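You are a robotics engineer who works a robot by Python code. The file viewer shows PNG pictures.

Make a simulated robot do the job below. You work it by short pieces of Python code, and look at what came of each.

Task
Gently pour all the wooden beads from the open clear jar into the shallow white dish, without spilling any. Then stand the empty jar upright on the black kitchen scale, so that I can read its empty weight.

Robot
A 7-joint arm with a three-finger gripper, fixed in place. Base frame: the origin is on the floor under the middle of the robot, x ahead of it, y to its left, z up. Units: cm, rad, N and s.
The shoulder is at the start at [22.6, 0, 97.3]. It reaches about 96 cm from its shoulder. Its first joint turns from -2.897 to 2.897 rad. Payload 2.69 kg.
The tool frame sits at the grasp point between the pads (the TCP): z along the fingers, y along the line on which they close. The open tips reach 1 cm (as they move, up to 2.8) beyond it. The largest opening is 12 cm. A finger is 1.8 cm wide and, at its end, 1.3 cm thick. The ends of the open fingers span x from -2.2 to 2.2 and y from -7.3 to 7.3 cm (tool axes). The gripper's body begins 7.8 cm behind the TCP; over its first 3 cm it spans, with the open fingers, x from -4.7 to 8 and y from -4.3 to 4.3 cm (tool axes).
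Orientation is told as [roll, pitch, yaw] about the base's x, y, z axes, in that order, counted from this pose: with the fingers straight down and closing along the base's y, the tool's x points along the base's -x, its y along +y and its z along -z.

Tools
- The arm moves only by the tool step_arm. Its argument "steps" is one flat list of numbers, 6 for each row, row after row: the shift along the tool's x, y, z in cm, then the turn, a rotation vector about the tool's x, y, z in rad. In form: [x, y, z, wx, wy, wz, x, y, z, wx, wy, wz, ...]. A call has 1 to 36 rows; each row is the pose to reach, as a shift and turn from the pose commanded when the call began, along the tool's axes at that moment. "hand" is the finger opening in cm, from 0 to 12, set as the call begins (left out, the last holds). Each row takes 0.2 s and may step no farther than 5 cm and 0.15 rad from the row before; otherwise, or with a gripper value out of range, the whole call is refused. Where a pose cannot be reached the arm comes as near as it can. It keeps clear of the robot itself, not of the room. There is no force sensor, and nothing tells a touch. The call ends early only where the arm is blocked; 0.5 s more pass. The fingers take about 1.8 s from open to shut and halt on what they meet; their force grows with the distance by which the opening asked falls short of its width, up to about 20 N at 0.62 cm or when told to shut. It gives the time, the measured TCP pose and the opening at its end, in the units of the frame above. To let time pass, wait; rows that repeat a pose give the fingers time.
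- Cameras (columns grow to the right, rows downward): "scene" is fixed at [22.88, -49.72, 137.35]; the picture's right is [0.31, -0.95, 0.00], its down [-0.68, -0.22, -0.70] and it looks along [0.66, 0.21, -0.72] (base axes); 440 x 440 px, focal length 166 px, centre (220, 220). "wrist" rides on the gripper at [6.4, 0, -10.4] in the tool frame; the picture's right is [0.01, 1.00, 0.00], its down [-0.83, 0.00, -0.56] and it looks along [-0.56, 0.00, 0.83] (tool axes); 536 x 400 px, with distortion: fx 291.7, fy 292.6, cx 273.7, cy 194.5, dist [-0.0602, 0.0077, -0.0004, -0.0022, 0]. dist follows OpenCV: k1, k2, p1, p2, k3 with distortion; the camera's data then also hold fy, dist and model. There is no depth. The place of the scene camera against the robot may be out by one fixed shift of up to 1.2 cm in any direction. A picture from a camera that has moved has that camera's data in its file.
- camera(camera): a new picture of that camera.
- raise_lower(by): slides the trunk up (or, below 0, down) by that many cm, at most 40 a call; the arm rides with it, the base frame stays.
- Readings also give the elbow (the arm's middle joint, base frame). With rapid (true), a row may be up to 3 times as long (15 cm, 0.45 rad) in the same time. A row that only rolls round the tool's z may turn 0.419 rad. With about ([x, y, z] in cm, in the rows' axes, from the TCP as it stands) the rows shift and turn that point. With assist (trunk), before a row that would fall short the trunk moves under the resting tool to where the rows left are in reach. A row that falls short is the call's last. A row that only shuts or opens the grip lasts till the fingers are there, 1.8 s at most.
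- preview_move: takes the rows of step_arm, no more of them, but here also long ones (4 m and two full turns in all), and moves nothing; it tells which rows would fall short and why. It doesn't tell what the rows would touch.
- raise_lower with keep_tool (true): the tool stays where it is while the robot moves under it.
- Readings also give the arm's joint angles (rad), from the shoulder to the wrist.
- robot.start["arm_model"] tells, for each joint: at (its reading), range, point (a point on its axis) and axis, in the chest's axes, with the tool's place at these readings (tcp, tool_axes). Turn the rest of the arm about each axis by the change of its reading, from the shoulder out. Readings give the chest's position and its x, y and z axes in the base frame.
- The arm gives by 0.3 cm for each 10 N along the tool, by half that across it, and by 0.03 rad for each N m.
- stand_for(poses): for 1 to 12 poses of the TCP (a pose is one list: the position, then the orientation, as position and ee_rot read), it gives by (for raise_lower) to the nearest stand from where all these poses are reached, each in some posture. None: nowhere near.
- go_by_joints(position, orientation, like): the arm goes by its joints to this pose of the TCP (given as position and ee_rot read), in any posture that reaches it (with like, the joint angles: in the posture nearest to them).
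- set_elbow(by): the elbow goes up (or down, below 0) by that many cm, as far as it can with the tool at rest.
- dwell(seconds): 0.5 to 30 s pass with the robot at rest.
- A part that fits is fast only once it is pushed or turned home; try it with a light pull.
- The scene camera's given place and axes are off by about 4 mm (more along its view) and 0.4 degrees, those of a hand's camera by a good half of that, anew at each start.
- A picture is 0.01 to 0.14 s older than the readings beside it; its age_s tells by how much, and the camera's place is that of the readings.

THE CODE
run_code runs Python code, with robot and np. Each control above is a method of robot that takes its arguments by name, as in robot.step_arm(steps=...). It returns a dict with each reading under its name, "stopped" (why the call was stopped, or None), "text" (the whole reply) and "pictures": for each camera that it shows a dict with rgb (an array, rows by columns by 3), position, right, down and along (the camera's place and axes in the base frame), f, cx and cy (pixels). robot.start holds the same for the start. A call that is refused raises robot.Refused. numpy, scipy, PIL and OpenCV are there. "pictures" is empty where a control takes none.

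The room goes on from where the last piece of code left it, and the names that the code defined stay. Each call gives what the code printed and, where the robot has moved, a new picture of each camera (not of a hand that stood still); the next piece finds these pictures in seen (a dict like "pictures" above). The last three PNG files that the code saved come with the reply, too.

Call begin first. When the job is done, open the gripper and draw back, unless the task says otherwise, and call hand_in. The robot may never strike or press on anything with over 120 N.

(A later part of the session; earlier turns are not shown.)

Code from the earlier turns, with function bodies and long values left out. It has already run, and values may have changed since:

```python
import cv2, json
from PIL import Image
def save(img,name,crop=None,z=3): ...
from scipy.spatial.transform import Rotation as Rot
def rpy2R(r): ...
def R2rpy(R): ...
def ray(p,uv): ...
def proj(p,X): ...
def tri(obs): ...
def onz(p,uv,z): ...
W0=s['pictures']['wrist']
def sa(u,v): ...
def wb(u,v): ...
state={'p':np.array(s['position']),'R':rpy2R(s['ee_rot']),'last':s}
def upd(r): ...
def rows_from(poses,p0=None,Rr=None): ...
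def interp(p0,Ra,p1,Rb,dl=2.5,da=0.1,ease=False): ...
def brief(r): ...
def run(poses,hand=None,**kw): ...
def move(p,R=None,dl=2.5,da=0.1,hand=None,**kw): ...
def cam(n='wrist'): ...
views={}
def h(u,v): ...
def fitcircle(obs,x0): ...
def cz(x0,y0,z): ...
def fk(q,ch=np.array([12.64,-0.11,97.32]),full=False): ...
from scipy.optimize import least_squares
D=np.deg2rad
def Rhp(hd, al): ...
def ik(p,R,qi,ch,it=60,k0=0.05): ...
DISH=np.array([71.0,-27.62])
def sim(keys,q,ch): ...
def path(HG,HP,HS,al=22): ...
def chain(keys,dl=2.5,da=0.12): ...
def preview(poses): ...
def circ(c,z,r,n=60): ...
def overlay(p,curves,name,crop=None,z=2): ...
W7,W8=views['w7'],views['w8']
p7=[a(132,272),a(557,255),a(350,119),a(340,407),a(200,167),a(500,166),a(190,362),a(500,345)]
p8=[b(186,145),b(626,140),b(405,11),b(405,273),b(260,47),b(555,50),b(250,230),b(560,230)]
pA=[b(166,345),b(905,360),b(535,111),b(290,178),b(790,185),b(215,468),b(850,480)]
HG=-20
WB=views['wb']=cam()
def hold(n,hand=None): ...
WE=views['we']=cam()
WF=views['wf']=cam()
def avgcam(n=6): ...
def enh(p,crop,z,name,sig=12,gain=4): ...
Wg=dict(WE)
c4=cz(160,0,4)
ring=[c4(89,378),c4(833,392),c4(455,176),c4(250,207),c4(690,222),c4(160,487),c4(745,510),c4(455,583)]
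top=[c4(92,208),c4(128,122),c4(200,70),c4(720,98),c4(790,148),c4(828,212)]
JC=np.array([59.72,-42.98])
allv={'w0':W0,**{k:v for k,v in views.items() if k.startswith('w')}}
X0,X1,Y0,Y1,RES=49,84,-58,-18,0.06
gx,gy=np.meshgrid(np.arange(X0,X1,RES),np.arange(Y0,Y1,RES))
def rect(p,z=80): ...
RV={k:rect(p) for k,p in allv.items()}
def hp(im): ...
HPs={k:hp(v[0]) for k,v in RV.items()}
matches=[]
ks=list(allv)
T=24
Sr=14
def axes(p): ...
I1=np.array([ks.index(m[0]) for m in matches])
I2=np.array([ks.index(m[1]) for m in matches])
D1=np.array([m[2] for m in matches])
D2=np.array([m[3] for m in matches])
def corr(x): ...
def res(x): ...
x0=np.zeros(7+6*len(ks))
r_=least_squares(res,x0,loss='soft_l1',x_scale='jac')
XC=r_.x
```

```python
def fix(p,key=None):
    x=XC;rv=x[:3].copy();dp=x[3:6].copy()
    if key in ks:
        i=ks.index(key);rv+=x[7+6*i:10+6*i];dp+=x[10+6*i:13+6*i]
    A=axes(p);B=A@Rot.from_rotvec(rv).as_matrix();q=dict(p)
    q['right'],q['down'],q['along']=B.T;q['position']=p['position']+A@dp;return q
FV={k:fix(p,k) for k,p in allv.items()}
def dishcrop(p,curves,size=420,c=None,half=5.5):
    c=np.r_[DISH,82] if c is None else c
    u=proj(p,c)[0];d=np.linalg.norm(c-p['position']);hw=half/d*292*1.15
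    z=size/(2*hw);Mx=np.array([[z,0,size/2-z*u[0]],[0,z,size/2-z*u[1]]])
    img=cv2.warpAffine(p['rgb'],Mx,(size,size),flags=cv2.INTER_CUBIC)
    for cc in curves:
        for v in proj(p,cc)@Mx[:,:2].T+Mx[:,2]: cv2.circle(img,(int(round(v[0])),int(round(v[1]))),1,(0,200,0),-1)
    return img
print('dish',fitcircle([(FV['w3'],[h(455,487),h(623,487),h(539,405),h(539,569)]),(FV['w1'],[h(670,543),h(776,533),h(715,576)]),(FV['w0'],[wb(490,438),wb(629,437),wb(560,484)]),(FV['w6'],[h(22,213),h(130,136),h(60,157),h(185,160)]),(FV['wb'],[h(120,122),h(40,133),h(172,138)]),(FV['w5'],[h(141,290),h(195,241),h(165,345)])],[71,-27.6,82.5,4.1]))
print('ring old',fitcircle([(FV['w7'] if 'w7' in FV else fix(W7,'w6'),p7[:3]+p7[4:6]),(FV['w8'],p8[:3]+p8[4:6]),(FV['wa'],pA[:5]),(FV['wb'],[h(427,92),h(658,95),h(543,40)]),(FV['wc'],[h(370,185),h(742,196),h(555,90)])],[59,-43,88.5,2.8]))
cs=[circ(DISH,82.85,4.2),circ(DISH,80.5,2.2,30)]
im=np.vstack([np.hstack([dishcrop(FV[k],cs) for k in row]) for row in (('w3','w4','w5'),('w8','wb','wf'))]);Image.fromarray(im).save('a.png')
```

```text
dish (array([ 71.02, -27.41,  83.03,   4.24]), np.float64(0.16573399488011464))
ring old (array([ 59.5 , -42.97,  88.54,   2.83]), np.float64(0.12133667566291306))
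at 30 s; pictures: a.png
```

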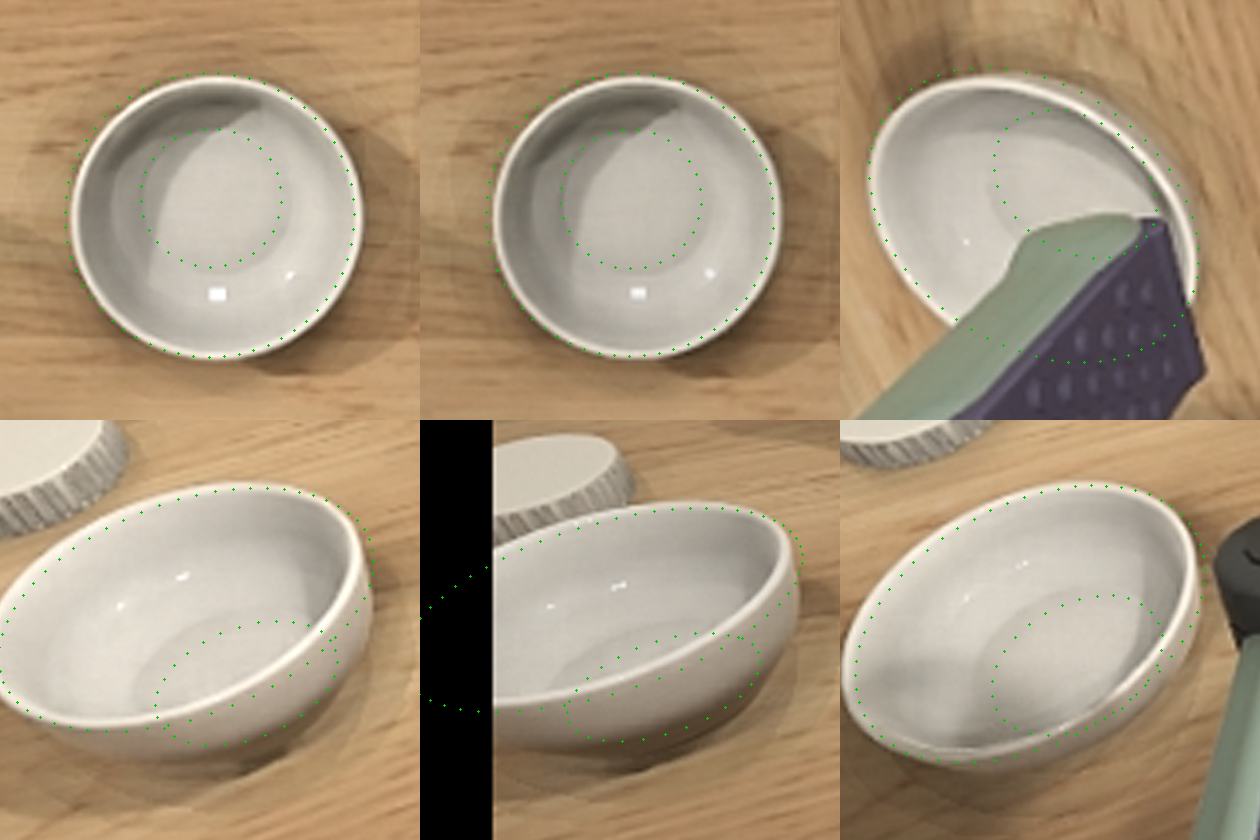

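```python
DISH=np.array([71.02,-27.42]);DZ=83.08;DR=4.24;TZ=80.07
Wg=fix(WE,'wc');Wg['rgb']=WF['rgb']
for z in (88.4,88.55,88.7):
    P=np.array([onz(Wg,u,z) for u in ring]);print(z,least_squares(lambda x:np.hypot(P[:,0]-x[0],P[:,1]-x[1])-x[2],[59,-43,2.8]).x)
for z in (89.7,89.85,90):
    P=np.array([onz(Wg,u,z) for u in top]);print(z,least_squares(lambda x:np.hypot(P[:,0]-x[0],P[:,1]-x[1])-x[2],[59,-43,2.8]).x)
JC=np.array([59.58,-42.9])
GR=rpy2R([-0.0055,1.2712,2.7895]);GP=np.array([59.685,-42.9,83.92])
# jar frame: X = pouring side, Z = axis
Jw=np.stack([[np.cos(D(HG)),np.sin(D(HG)),0],[-np.sin(D(HG)),np.cos(D(HG)),0],[0,0,1]],1)
JR=GR.T@Jw;JO=GR.T@(np.r_[JC,TZ]-GP)
JH=9.8
prof=np.array([(2.6,0),(3.05,0.4),(3.05,6.4),(2.9,7.1),(2.6,8.0),(2.85,8.1),(2.85,8.5),(2.55,8.55),(2.55,JH)])
pf=np.vstack([np.linspace(prof[i],prof[i+1],12) for i in range(len(prof)-1)])
an=np.linspace(-np.pi,np.pi,73)
JP=np.array([[r*np.cos(a),r*np.sin(a),hh] for r,hh in pf for a in an])
LIP=np.array([2.5,0,JH])
def jarR(hd,th): return Rot.from_euler('z',D(hd)).as_matrix()@Rot.from_euler('y',D(th)).as_matrix()
def pose_lip(lip,hd,th):
    Rj=jarR(hd,th);R=Rj@JR.T;o=np.array(lip)-Rj@LIP
    return o-R@JO,R
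def jar_now(p=None,R=None):
    p=state['p'] if p is None else p;R=state['R'] if R is None else R
    return p+R@JO,R@JR
dprof=np.array([(0,80.65),(2.3,80.65),(3.2,81.2),(3.8,82.1),(4.0,DZ),(DR,DZ),(4.25,82.2)])
dpf=np.vstack([np.linspace(dprof[i],dprof[i+1],15) for i in range(len(dprof)-1)])
def clear(p,R):
    o,Rj=jar_now(p,R);P=JP@Rj.T+o
    rz=np.stack([np.hypot(*(P[:,:2]-DISH).T),P[:,2]],1);rz=rz[rz[:,1]<86]
    if len(rz)==0:return 9
    return np.linalg.norm(rz[:,None]-dpf[None],axis=2).min()
HP=180;f=np.array([-1.,0])
def lipz(th,d,c=0.45):
    z=88
    while z>82.1 and clear(*pose_lip(np.r_[DISH-d*f,z-0.05],HP,th))>c: z-=0.05 if z<85.5 else 0.25
    return z
tab={}
for th in (70,80,85,90,95,100,105,110,115,120,125,130,135,140):
    d=np.interp(th,[90,110,130],[1.7,1.6,1.0]);z=lipz(th,d);tab[th]=(d,z)
    p,R=pose_lip(np.r_[DISH-d*f,z],HP,th)
    body=[p+R@np.array(v) for v in ([8,0,-7.8],[9,0,-11],[-2.2,0,2.8],[2.2,0,2.8])]
    print(th,round(d,2),round(z,2),'tcp',p,'body',body[0],body[1],'tips',body[2][2].round(1),body[3][2].round(1))
```

```text
88.4 [ 59.84 -43.     2.91]
88.55 [ 59.6  -42.91   2.82]
88.7 [ 59.36 -42.82   2.73]
89.7 [ 59.98 -42.94   2.59]
89.85 [ 59.65 -42.82   2.48]
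90 [ 59.32 -42.7    2.38]
70 1.7 85.0 tcp [ 79.13 -27.46  85.22] body [ 71.53 -27.43  93.41] [ 70.69 -27.42  96.65] tips 82.3 82.5
80 1.7 84.45 tcp [ 79.   -27.46  85.78] body [ 70.09 -27.43  92.52] [ 68.69 -27.42  95.57] tips 83.3 82.7
85 1.7 84.15 tcp [ 78.86 -27.46  86.02] body [ 69.39 -27.43  91.96] [ 67.74 -27.42  94.88] tips 83.8 82.8
90 1.7 83.95 tcp [ 78.67 -27.46  86.35] body [ 68.72 -27.43  91.44] [ 66.82 -27.42  94.21] tips 84.3 83.0
95 1.68 83.7 tcp [ 78.41 -27.46  86.61] body [ 68.06 -27.43  90.82] [ 65.93 -27.42  93.4 ] tips 84.8 83.2
100 1.65 83.45 tcp [ 78.11 -27.46  86.85] body [ 67.43 -27.43  90.14] [ 65.08 -27.42  92.53] tips 85.4 83.4
105 1.62 83.25 tcp [ 77.77 -27.46  87.11] body [ 66.85 -27.43  89.45] [ 64.3  -27.42  91.63] tips 85.9 83.6
110 1.6 83.0 tcp [ 77.39 -27.46  87.29] body [ 66.3  -27.43  88.67] [ 63.57 -27.42  90.62] tips 86.4 83.7
115 1.45 82.8 tcp [ 76.85 -27.46  87.49] body [ 65.68 -27.43  87.9 ] [ 62.79 -27.42  89.6 ] tips 86.9 83.9
120 1.3 82.5 tcp [ 76.27 -27.46  87.55] body [ 65.11 -27.43  86.99] [ 62.09 -27.42  88.43] tips 87.3 84.0
125 1.15 82.2 tcp [ 75.67 -27.46  87.58] body [ 64.6  -27.43  86.05] [ 61.46 -27.42  87.22] tips 87.6 84.1
130 1.0 82.05 tcp [ 75.03 -27.46  87.71] body [ 64.14 -27.43  85.22] [ 60.91 -27.42  86.12] tips 88.0 84.3
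135 1.0 82.05 tcp [ 74.53 -27.46  87.96] body [ 63.9  -27.43  84.52] [ 60.6  -27.42  85.13] tips 88.6 84.7
140 1.0 82.05 tcp [ 74.01 -27.46  88.15] body [ 63.71 -27.43  83.81] [ 60.37 -27.42  84.13] tips 89.1 85.0
at 30 s; pictures: none, as the robot has not moved
```

```python
def Rj2t(hd,th): return jarR(hd,th)@JR.T
keys=[([60,-31,96],Rj2t(-20,25)),([60,-28,96],Rj2t(-25,50))]+[([60+(-hd-25)/155*8,-27.5,96],Rj2t(hd,50)) for hd in (-60,-100,-140,-180)]
preview(chain(keys,5,0.25))
r=run(chain(keys[:2],1.5,0.06))
save(cam()['rgb'],'a.png',None,2)
```

```text
every row is in reach
t 34.0 pos [60.05, -28.07, 95.89] rot [0.005, 0.401, 2.71] open 5.86 q [-0.424, 1.803, 1.239, 2.131, 1.583, 1.611, -1.302] elbow [55.43, 11.54, 111.21] trunk [-59.0, 2.3]
at 34 s; pictures: scene, wrist, a.png
```

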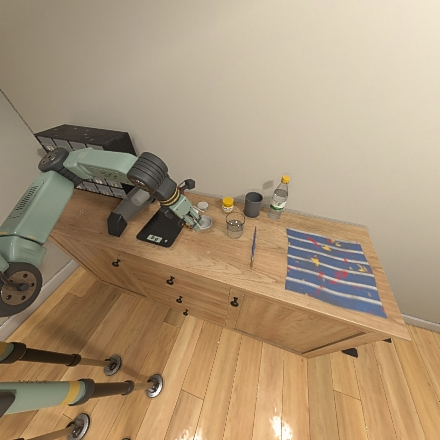

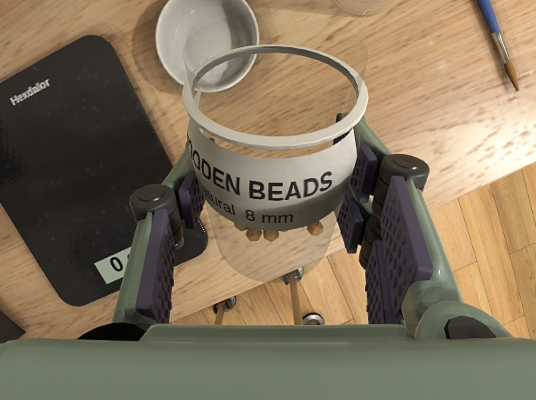

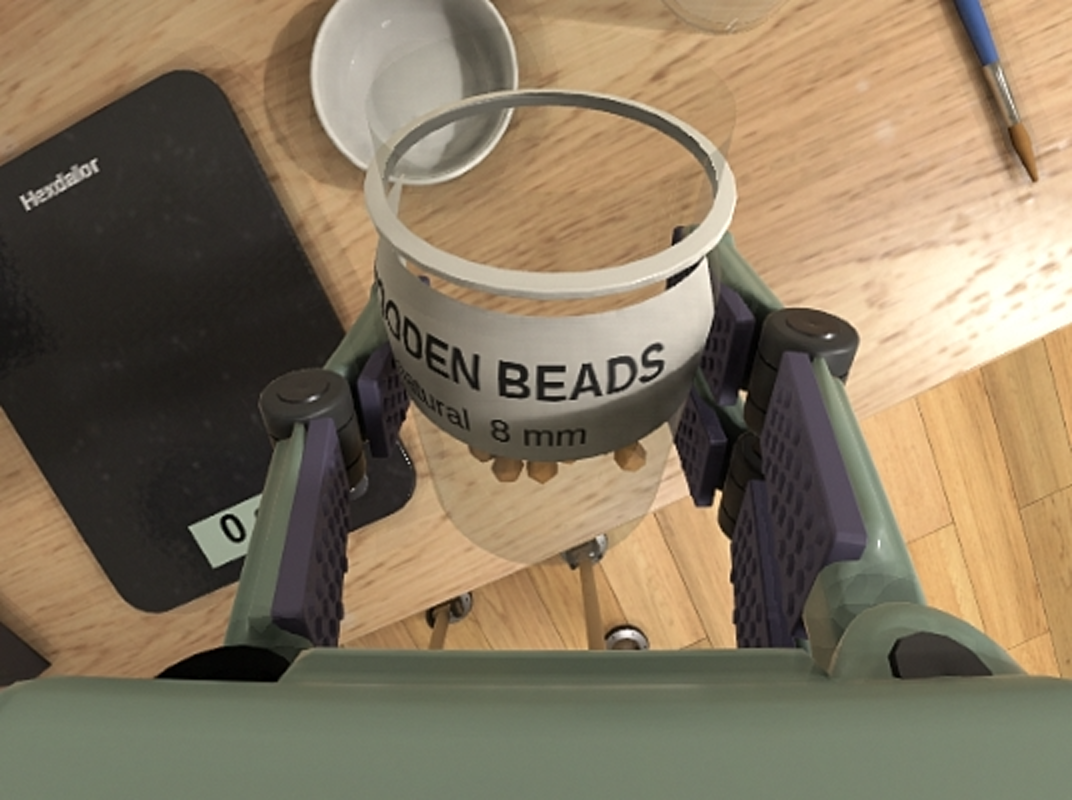

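```python
r=run(chain(keys[2:],1.5,0.085))
WG=fix(cam())
overlay(WG,[circ(DISH,DZ,DR)],'a.png',None,2)
kk=[pose_lip(np.r_[DISH-1.7*f,89],180,65)]+[pose_lip(np.r_[DISH-tab[t][0]*f,tab[t][1]],180,t) for t in (80,90,100,110,120,130,140)]
preview(chain(kk,5,0.25))
```

```text
t 41.6 pos [67.94, -27.69, 96.04] rot [0.0, 0.398, -0.003] open 5.86 q [-0.159, 1.841, 1.497, 1.208, 0.97, 1.906, 1.972] elbow [57.37, 2.0, 111.23] trunk [-59.0, 2.3]  
every row is in reach
at 42 s; pictures: scene, wrist, a.png
```

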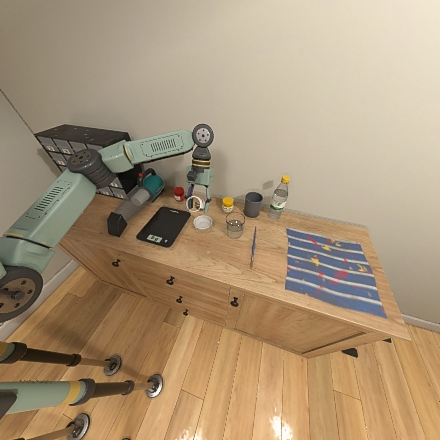

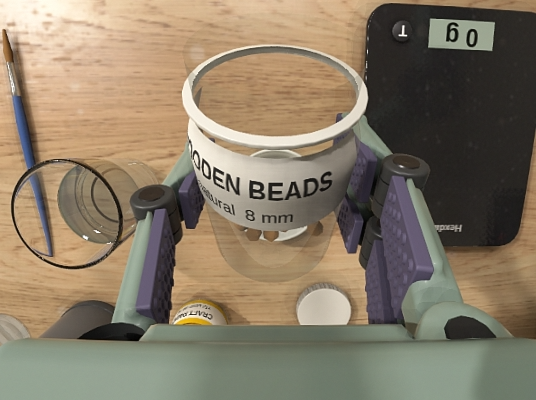

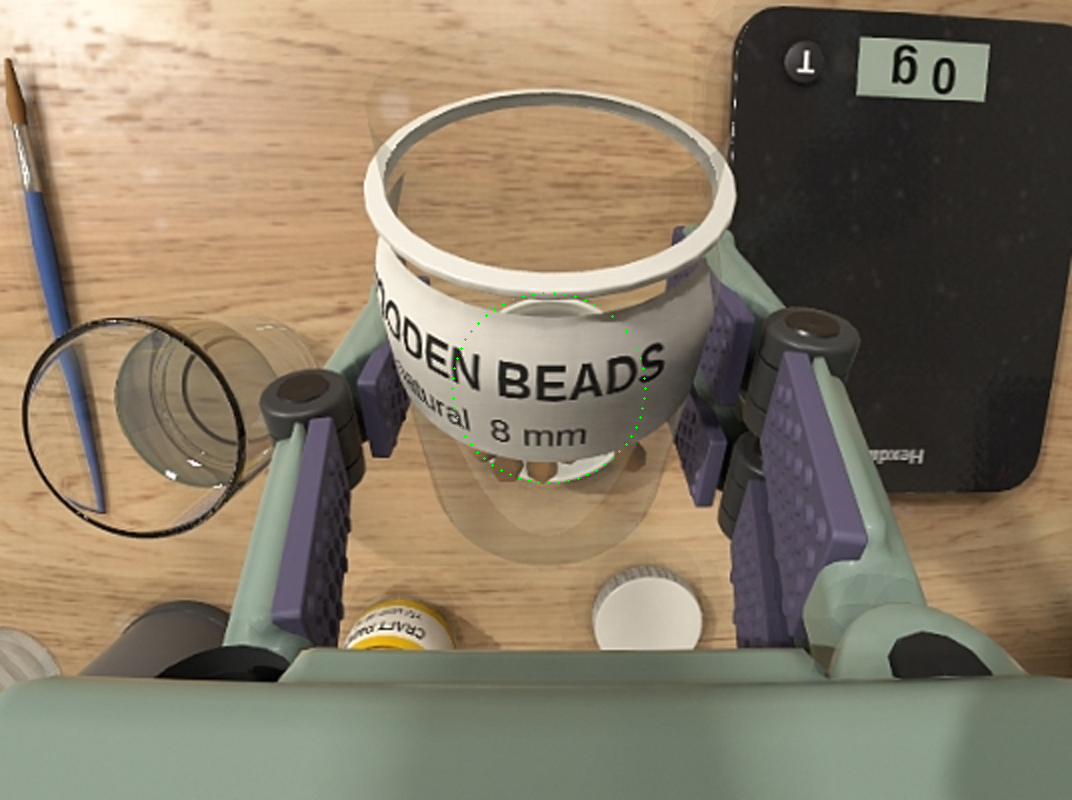

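```python
bk=[onz(FV['wf'],uv,TZ) for uv in ((10,127),(100,112),(480,46))];print(bk)
assert min(b[0] for b in bk)>88
kk=[(np.array([72,-27.45,94.]),Rj2t(180,70)),pose_lip(np.r_[DISH-1.7*f,88.5],180,72)]
r=run(chain(kk,1.0,0.04))
def jarcurves():
    o,Rj=jar_now();return [circ([0,0],hh,rr,70)@Rj.T+o for rr,hh in ((2.82,8.48),(2.5,JH))]
def look(name='a.png',crop=(130,0,420,300),z=3,ov=True):
    W=fix(cam());overlay(W,[circ(DISH,DZ-.05,DR)]+jarcurves() if ov else [],name,crop,z)
    o,Rj=jar_now();print('lip',o+Rj@LIP,'tilt %.1f'%np.rad2deg(np.arccos(Rj[2,2])),'clear %.2f'%clear(state['p'],state['R']));return W
WH=look()
save(cam('scene')['rgb'],'b.png',(160,150,260,250),9)
```

```text
[array([ 92.59, -15.78,  80.07]), array([ 91.51, -27.83,  80.07]), array([ 90.74, -97.56,  80.07])]
t 45.6 pos [79.24, -27.28, 88.87] rot [-0.003, 0.01, 0.007] open 5.86 q [-0.145, 1.806, 1.611, 1.164, 1.326, 1.63, 2.114] elbow [57.95, 1.75, 109.69] trunk [-59.0, 2.3]  
lip [ 72.84 -27.29  88.4 ] tilt 72.3 clear 4.67
at 46 s; pictures: scene, wrist, a.png, b.png
```

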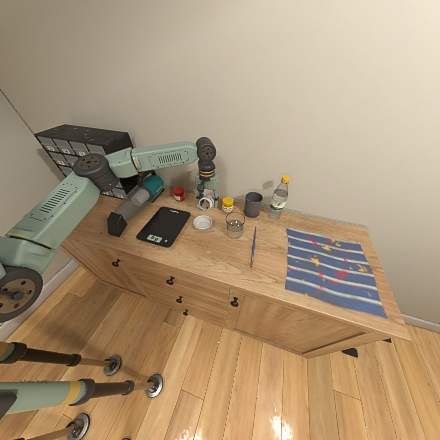

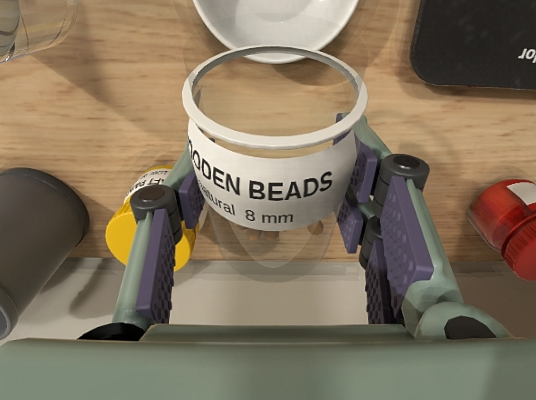

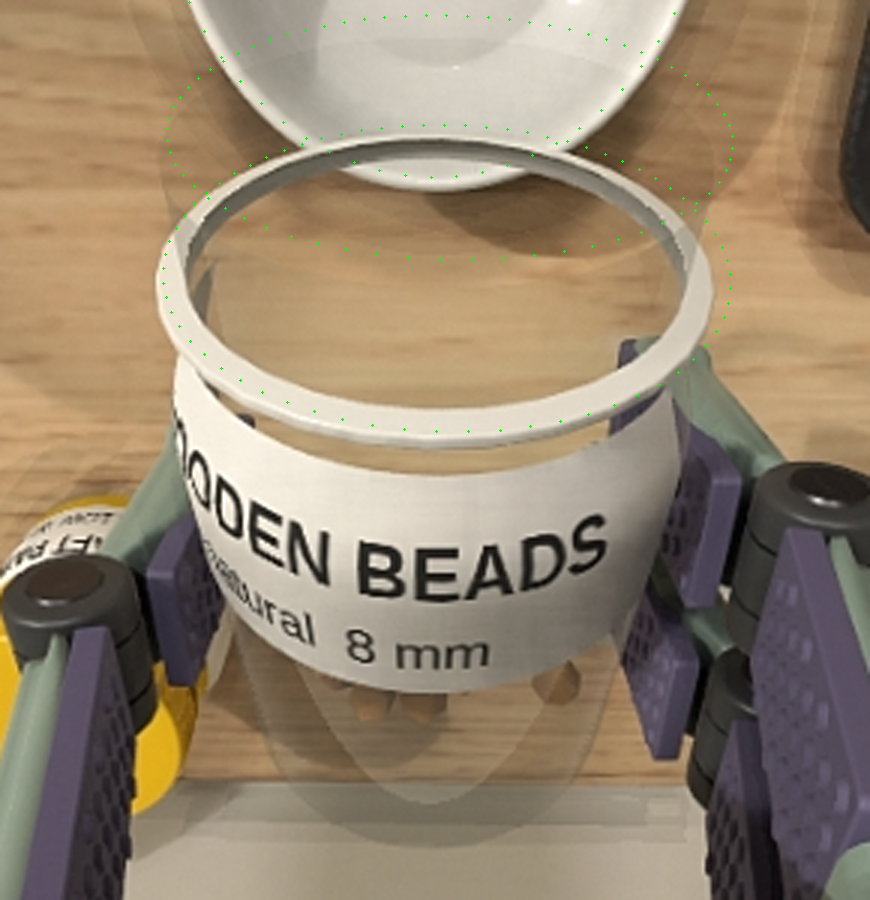

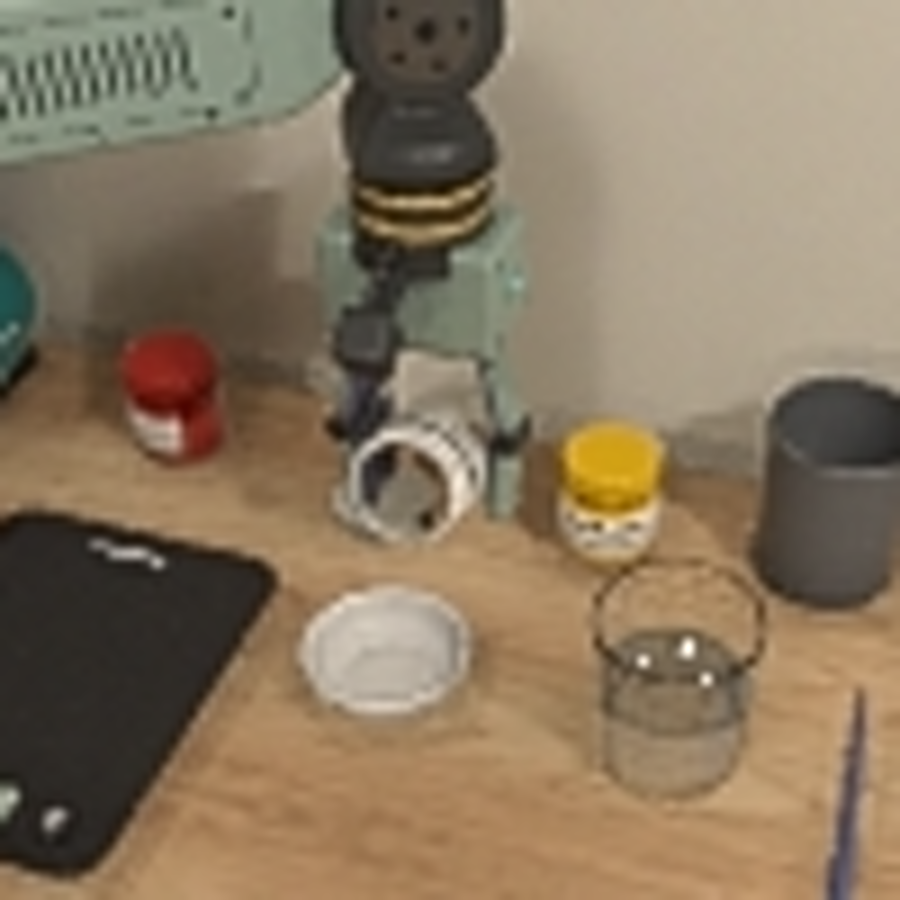

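```python
# refit the jar's place in the hand with the mount-only correction
o,Rj=jar_now()
def ringres(d):
    out=[]
    for u in ring:
        c,v=ray(WH,u);cj=Rj.T@(c-o)-d;vj=Rj.T@v;P=cj+vj*(8.48-cj[2])/vj[2];out.append(np.hypot(P[0],P[1])-2.82)
    return out
dd=least_squares(ringres,np.zeros(3)).x;print(dd)
JO=JO+JR@dd
tab={}
for th in range(80,146,2):
    d=np.interp(th,[90,110,130],[1.7,1.6,1.0]);tab[th]=(d,lipz(th,d,0.45))
TH=np.array(list(tab));
def PP(th):
    d=np.interp(th,TH,[tab[t][0] for t in TH]);z=np.interp(th,TH,[tab[t][1] for t in TH]);return pose_lip(np.r_[DISH-d*f,z],180,th)
kk=[pose_lip(np.r_[DISH-1.7*f,86],180,79),pose_lip(np.r_[DISH-1.7*f,84.7],180,84)]
r=run(chain(kk,0.4,0.015))
WI=look()
save(cam('scene')['rgb'],'b.png',(160,160,260,250),9)
```

```text
[ 0.11  0.11 -0.13]
t 48.6 pos [78.62, -27.47, 86.62] rot [-0.005, -0.186, -0.005] open 5.86 q [-0.232, 1.85, 1.667, 1.424, 1.452, 1.445, 1.96] elbow [57.12, 4.56, 110.63] trunk [-59.0, 2.3]  
lip [ 72.55 -27.52  84.79] tilt 83.5 clear 0.93
at 49 s; pictures: scene, wrist, a.png, b.png
```

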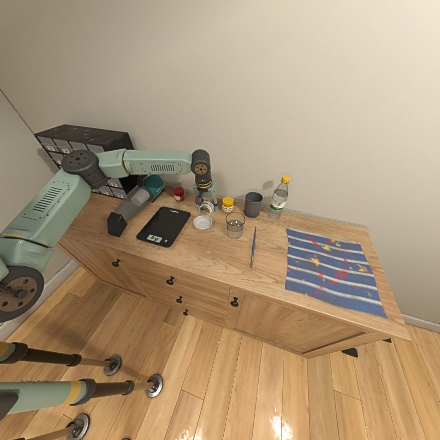

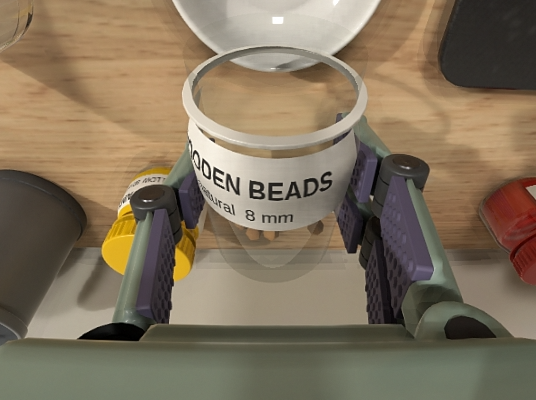

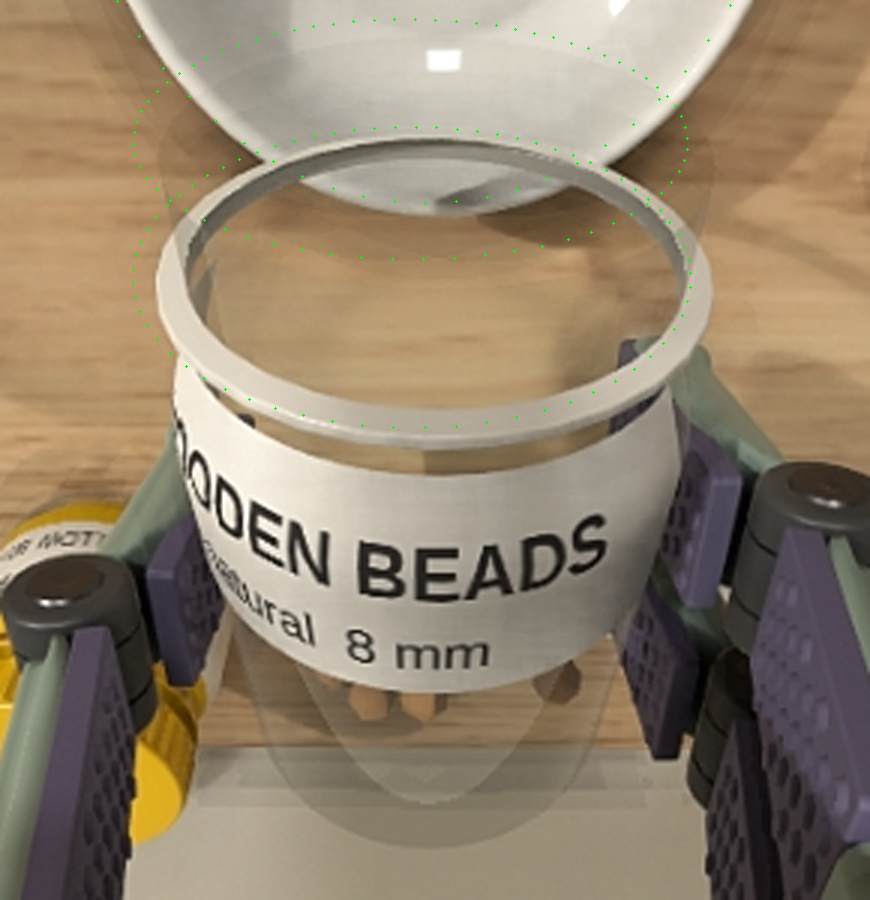

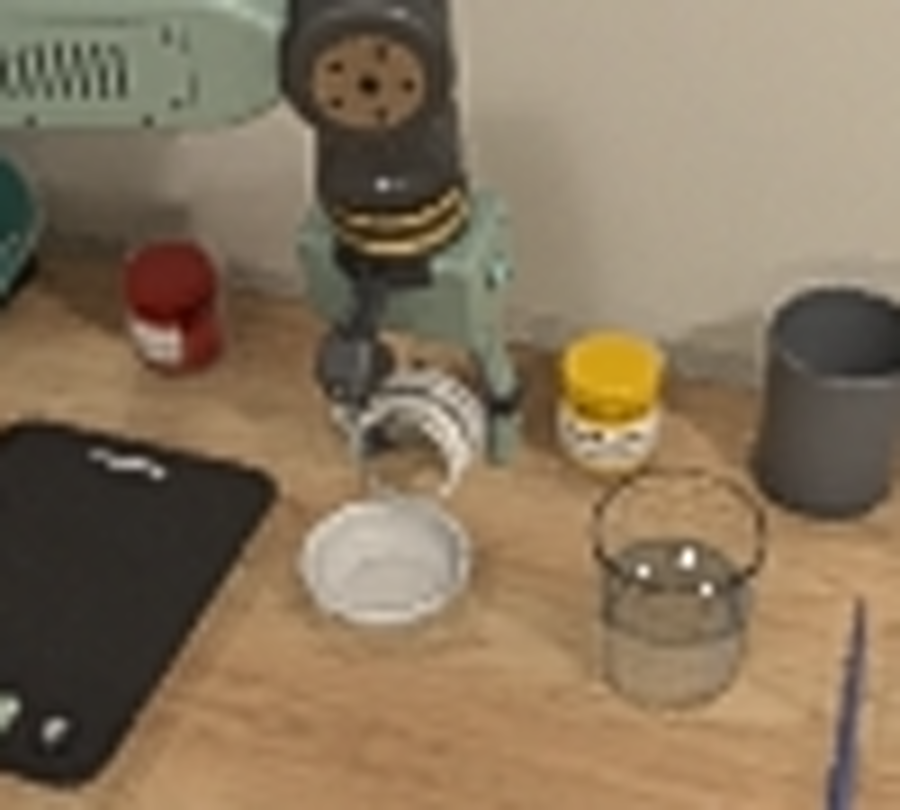

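```python
np.set_printoptions(precision=3)
def toolfromcam(p):
    A=axes(p);A0=axes(WE);return A,p['position']
rr=robot.camera(camera='wrist');print(rr['text'])
for i in range(3):
    r=upd(robot.dwell(seconds=0.5));p=cam();print(r['position'],r['ee_rot'],state['R'].T@(p['position']-state['p']),Rot.from_matrix(state['R'].T@axes(p)).as_rotvec())
print(WI['position'],fix(p)['position'])
WI=look()
np.set_printoptions(precision=2)
```

```text
taken
[78.6, -27.47, 86.6] [-0.005, -0.186, -0.005] [  6.3     0.127 -10.436] [-0.463 -0.459  1.517]
[78.6, -27.47, 86.6] [-0.005, -0.186, -0.005] [  6.3     0.127 -10.436] [-0.463 -0.459  1.517]
[78.6, -27.47, 86.6] [-0.005, -0.186, -0.005] [  6.3     0.127 -10.436] [-0.463 -0.459  1.517]
[ 70.372 -27.344  95.917] [ 70.362 -27.344  95.927]
lip [ 72.531 -27.517  84.767] tilt 83.5 clear 0.90
at 50 s; pictures: scene, wrist, a.png
```

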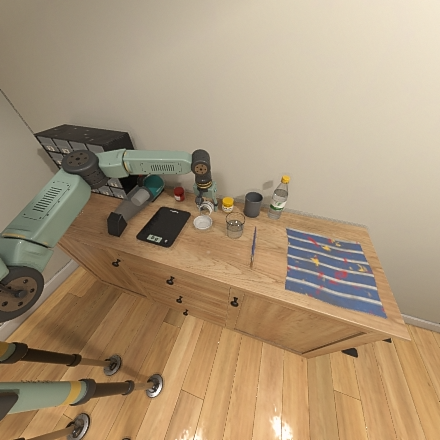

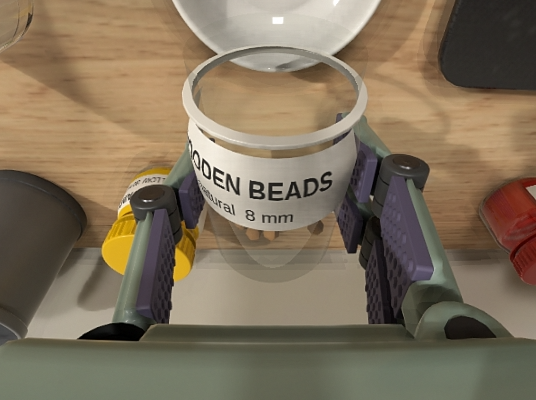

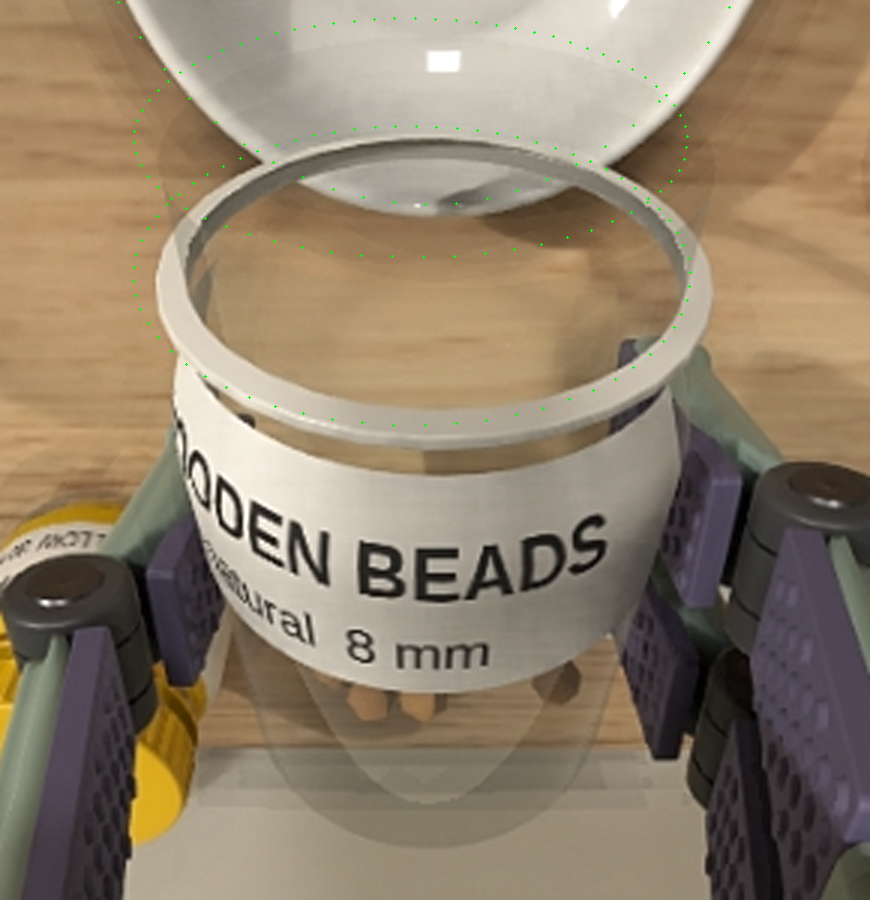

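```python
rd={'w0':([35.67,-26.53,108.07],[0,0.001,-0.001]),'w1':([41.82,-41.89,104.15],[0.003,0.002,-0.002]),'w2':([52.04,-43.51,99.9],[-0.003,0.504,0]),'w3':([64.21,-27.19,99.25],[-0.005,0.5,0.002]),'w4':([64.15,-27.1,103.07],[-0.003,0.498,-0.001]),'w5':([51.95,-35.97,102.24],[-0.005,-0.001,1.57]),'w6':([45.5,-41.36,93.91],[0,1.087,2.703]),'w8':([48.44,-38.82,89.06],[0,1.084,2.71]),'wa':([52.74,-39.65,88.0],[-0.007,1.081,2.7]),'wb':([53.35,-40.99,85.44],[0.014,1.28,2.797]),'wc':([59.7,-42.91,83.92],[-0.006,1.273,2.79]),'wf':([58.59,-41.75,95.13],[-0.005,1.27,2.79])}
mp=[];mr=[]
for k,(p,e) in rd.items():
    R=rpy2R(e);W=fix(allv[k]);mp.append(R.T@(W['position']-p));mr.append(R.T@axes(W))
mp=np.array(mp);MP=mp.mean(0);MR=Rot.from_matrix(np.array(mr)).mean().as_matrix()
print(MP,mp.std(0),'per-view corr rms',(XC[7:].reshape(-1,6)).std(0)*[1000,1000,1000,1,1,1])
def tool_of(W):
    R=axes(W)@MR.T;return W['position']-R@MP,R
# jar in hand, through the camera
pg,Rg=tool_of(fix(WE));JR=Rg.T@Jw
JO=Rg.T@(np.r_[JC,TZ]-pg)
o,Rj=jar_now(*tool_of(WH));dd=least_squares(ringres,np.zeros(3)).x;print(dd);JO=JO+JR@dd
print('true grasp pose',pg,R2rpy(Rg))
# dish straight from this picture
c3=cz(130,0,3)
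pts=[c3(127,3),c3(185,85),c3(262,157),c3(350,203),c3(440,214),c3(530,200),c3(620,160),c3(700,85),c3(750,5)]
for z in (82.8,83.0):
    P=np.array([onz(WI,u,z) for u in pts]);print(z,least_squares(lambda x:np.hypot(P[:,0]-x[0],P[:,1]-x[1])-x[2],[71,-27,4.2]).x)
state['p'],state['R']=tool_of(WI);print(state['p'],R2rpy(state['R']))
WI=look()
```

```text
[  6.48  -0.1  -10.6 ] [0.09 0.09 0.06] per-view corr rms [1.62 0.63 0.77 0.05 0.06 0.03]
[ 0.12  0.01 -0.03]
true grasp pose [ 59.66 -42.89  84.  ] [-0.01  1.27  2.79]
82.8 [ 71.19 -27.21   4.33]
83.0 [ 71.17 -27.21   4.26]
[ 78.68 -27.32  86.69] [-0.   -0.18 -0.  ]
lip [ 72.58 -27.28  84.83] tilt 83.4 clear 0.97
at 50 s; pictures: a.png
```

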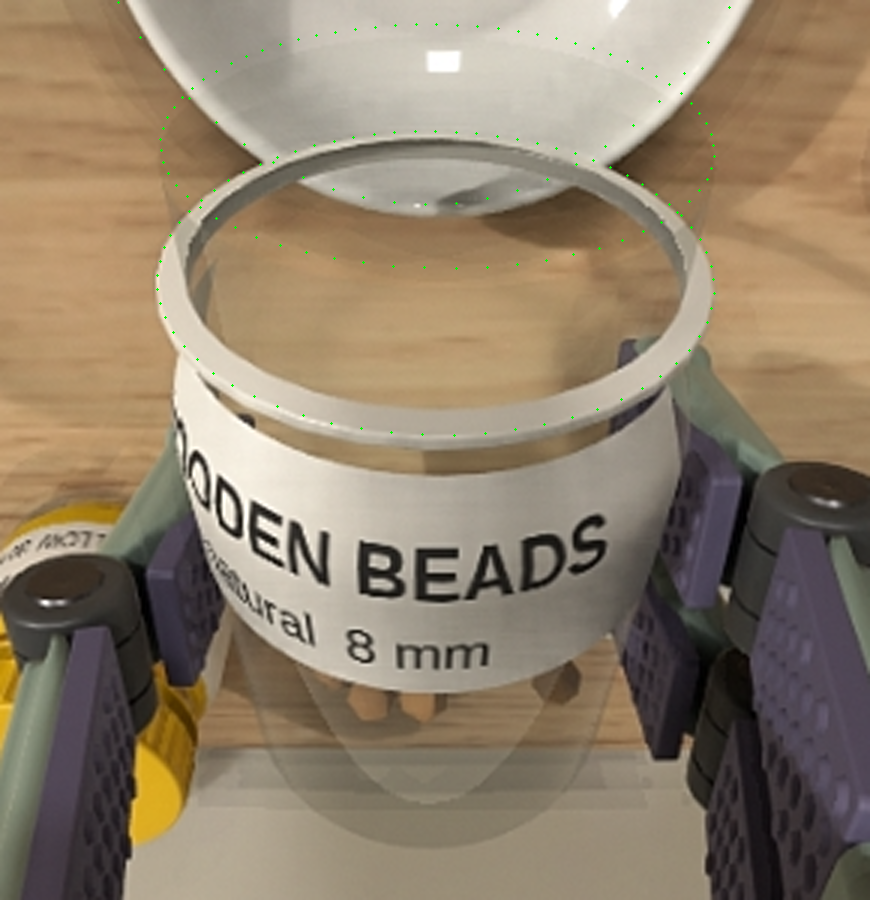

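```python
DISH=np.array([71.12,-27.28])
tab={}
for th in range(80,146,2):
    d=np.interp(th,[90,110,130],[1.7,1.6,1.0]);tab[th]=(d,lipz(th,d,0.42))
def rund(poses,**kw):
    # dead reckoning: keep the commanded pose as the state
    for i in range(0,len(poses),36):
        seg=poses[i:i+36]
        r=robot.step_arm(steps=rows_from(seg),**kw);state['last']=r
        if r['stopped']: upd(r);print(r['text']);break
        state['p'],state['R']=np.array(seg[-1][0],float),seg[-1][1]
    brief(r);return r
def look(name='a.png',crop=(130,0,420,300),z=3,ov=True):
    W=fix(cam());p,R=tool_of(W);o,Rj=jar_now(p,R)
    overlay(W,[circ(DISH,DZ-.05,DR)] if ov else [],name,crop,z)
    print('lip',o+Rj@LIP,'tilt %.1f'%np.rad2deg(np.arccos(Rj[2,2])),'clear %.2f'%clear(p,R),'vs cmd',p-state['p']);return W
cur=84
def tilt(to,step=0.6):
    global cur
    n=int(np.ceil(abs(to-cur)/step));ps=[PP(t) for t in np.linspace(cur,to,n+1)[1:]];cur=to;return rund(ps)
rund(chain([PP(86)],0.15,0.01));cur=86
tilt(90);look('a.png')
tilt(96);look('b.png');
```

```text
t 51.7 pos [78.77, -27.22, 86.13] rot [0.003, -0.233, -0.007] open 5.86 q [-0.243, 1.855, 1.681, 1.468, 1.496, 1.414, 1.925] elbow [56.93, 5.09, 110.6] trunk [-59.0, 2.3]  
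t 53.6 pos [78.74, -27.31, 86.25] rot [0.0, -0.305, -0.005] open 5.86 q [-0.265, 1.876, 1.689, 1.539, 1.553, 1.374, 1.861] elbow [56.69, 5.93, 111.52] trunk [-59.0, 2.3]  
lip [ 72.81 -27.33  83.7 ] tilt 90.3 clear 0.28 vs cmd [-0.03 -0.05 -0.16]
t 55.8 pos [78.38, -27.17, 86.62] rot [0.003, -0.406, -0.005] open 5.86 q [-0.288, 1.908, 1.703, 1.634, 1.642, 1.332, 1.77] elbow [56.31, 6.2, 112.23] trunk [-59.0, 2.3]  
lip [ 73.   -27.02  83.53] tilt 96.0 clear 0.41 vs cmd [ 0.2   0.24 -0.06]
at 56 s; pictures: scene, wrist, a.png, b.png
```

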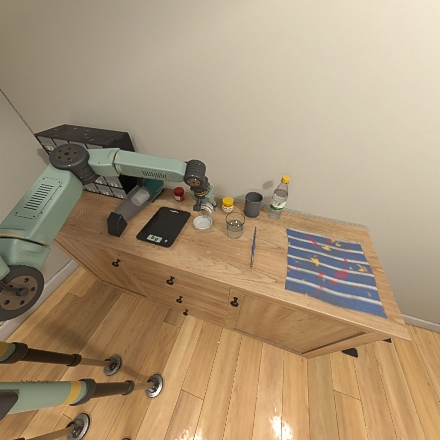

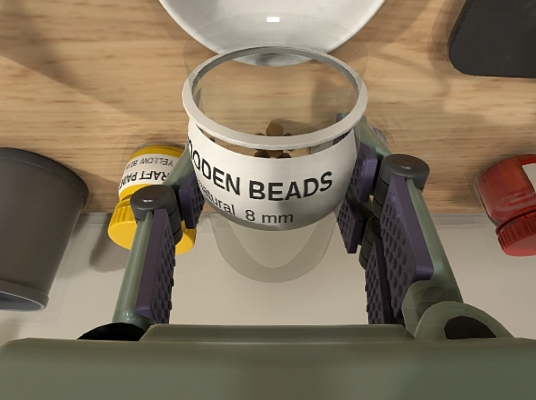

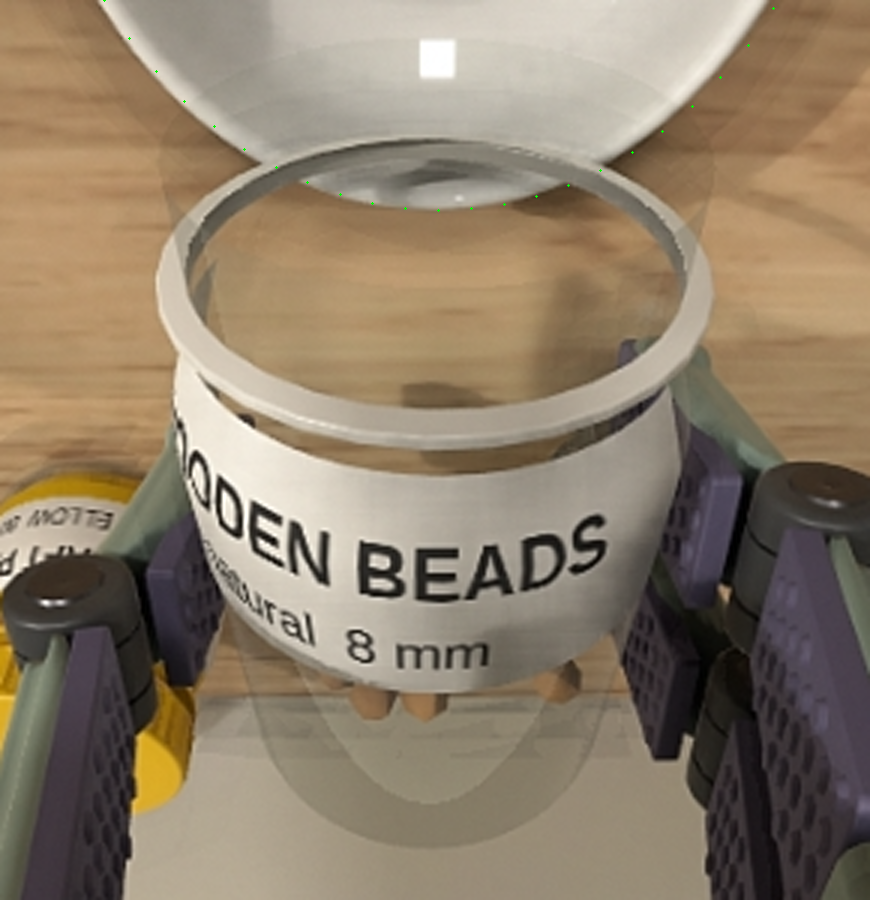

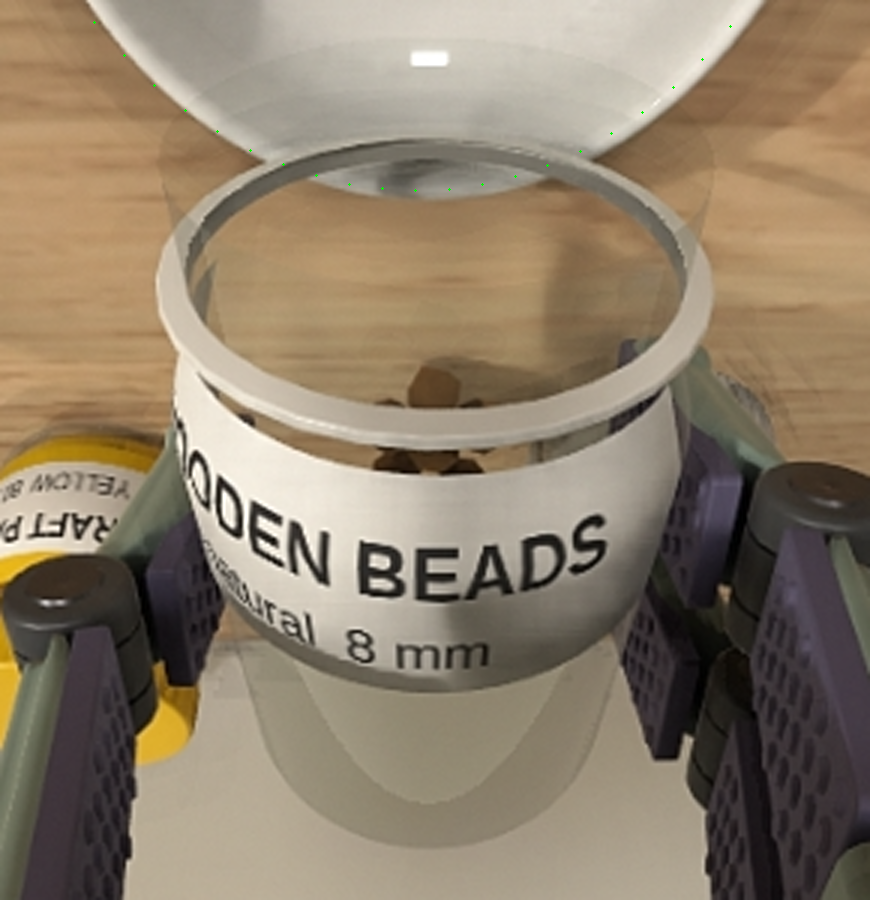

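```python
tilt(100,0.4);hold_=robot.dwell(seconds=1);look('a.png')
tilt(105,0.4);hold_=robot.dwell(seconds=1);look('b.png');
```

```text
t 58.2 pos [78.06, -27.38, 86.88] rot [0.001, -0.476, -0.008] open 5.86 q [-0.3, 1.929, 1.716, 1.7, 1.71, 1.309, 1.696] elbow [55.91, 6.77, 113.36] trunk [-59.0, 2.3]  
lip [ 72.86 -27.26  83.37] tilt 100.1 clear 0.40 vs cmd [ 0.08 -0.   -0.07]
t 61.9 pos [77.57, -27.23, 87.07] rot [0.006, -0.56, -0.009] open 5.86 q [-0.318, 1.885, 1.684, 1.775, 1.852, 1.349, 1.62] elbow [56.57, 7.31, 112.0] trunk [-59.0, 2.3]  
lip [ 72.76 -27.23  83.12] tilt 104.9 clear 0.35 vs cmd [ 0.02  0.01 -0.1 ]
at 63 s; pictures: scene, wrist, a.png, b.png
```

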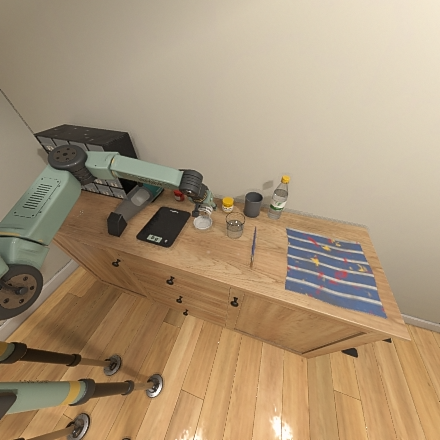

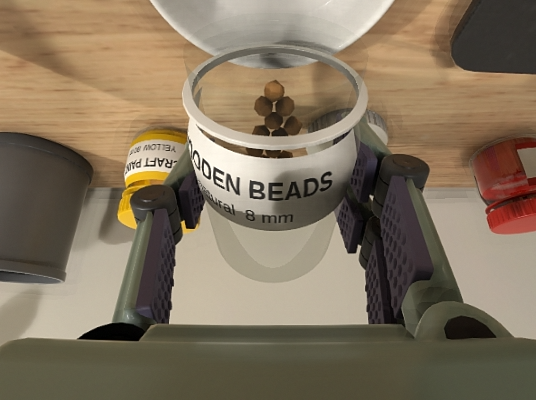

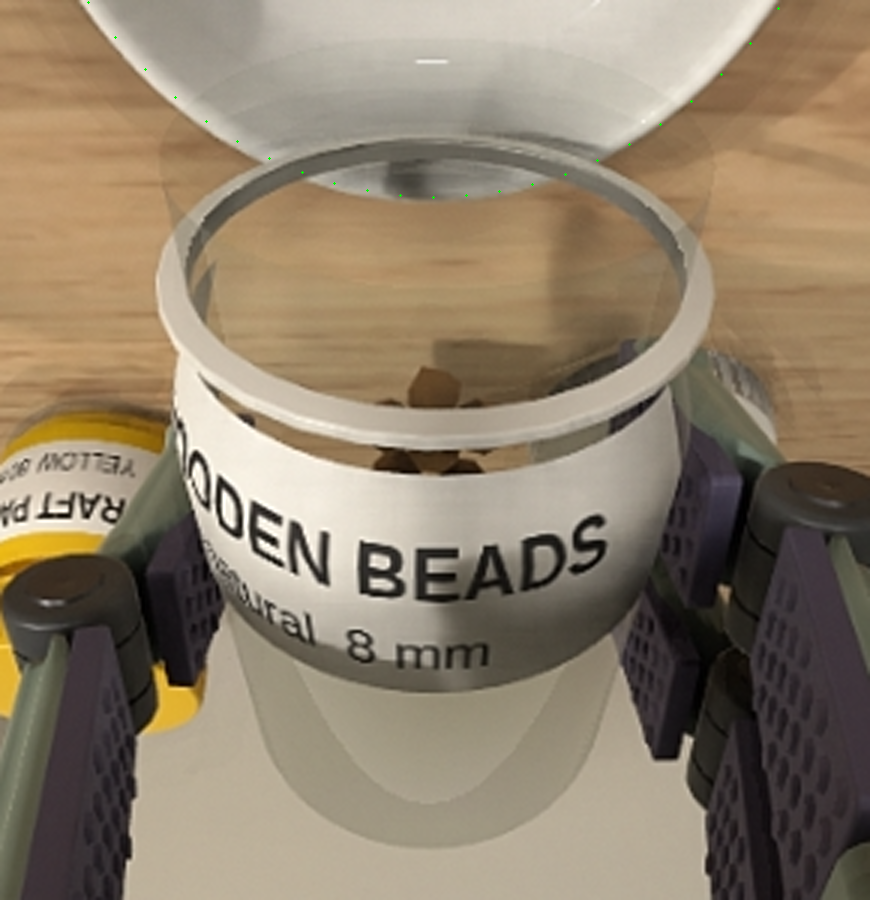

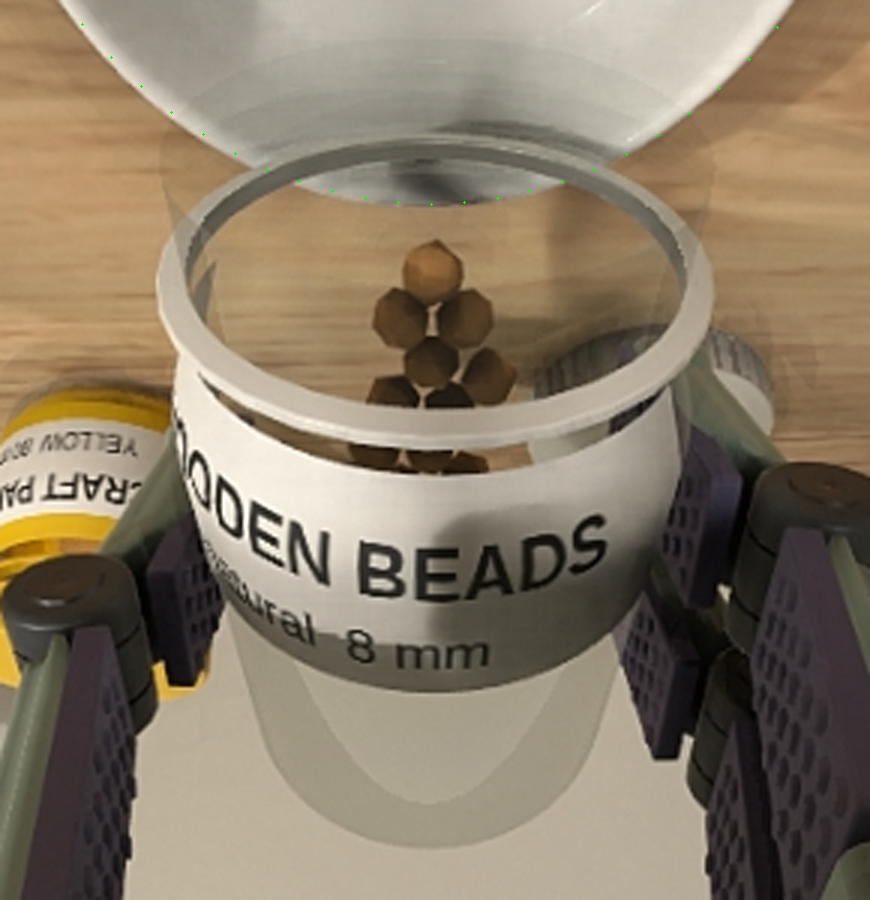

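```python
tilt(110,0.35);hold_=robot.dwell(seconds=1);look('a.png',(60,0,480,260),2)
tilt(115,0.35);hold_=robot.dwell(seconds=1);look('b.png',(60,0,480,260),2);
```

```text
t 66.2 pos [77.2, -27.27, 87.42] rot [0.008, -0.647, -0.007] open 5.86 q [-0.323, 1.904, 1.703, 1.845, 1.944, 1.344, 1.531] elbow [56.06, 7.48, 112.69] trunk [-59.0, 2.3]  
lip [ 72.57 -27.36  83.03] tilt 109.9 clear 0.48 vs cmd [-0.14 -0.13  0.01]
t 70.4 pos [76.75, -27.28, 87.5] rot [0.004, -0.737, -0.007] open 5.86 q [-0.325, 1.918, 1.73, 1.911, 2.046, 1.349, 1.436] elbow [56.12, 7.58, 112.9] trunk [-59.0, 2.3]  
lip [ 72.67 -27.24  82.63] tilt 115.0 clear 0.31 vs cmd [ 0.1   0.01 -0.12]
at 72 s; pictures: scene, wrist, a.png, b.png
```

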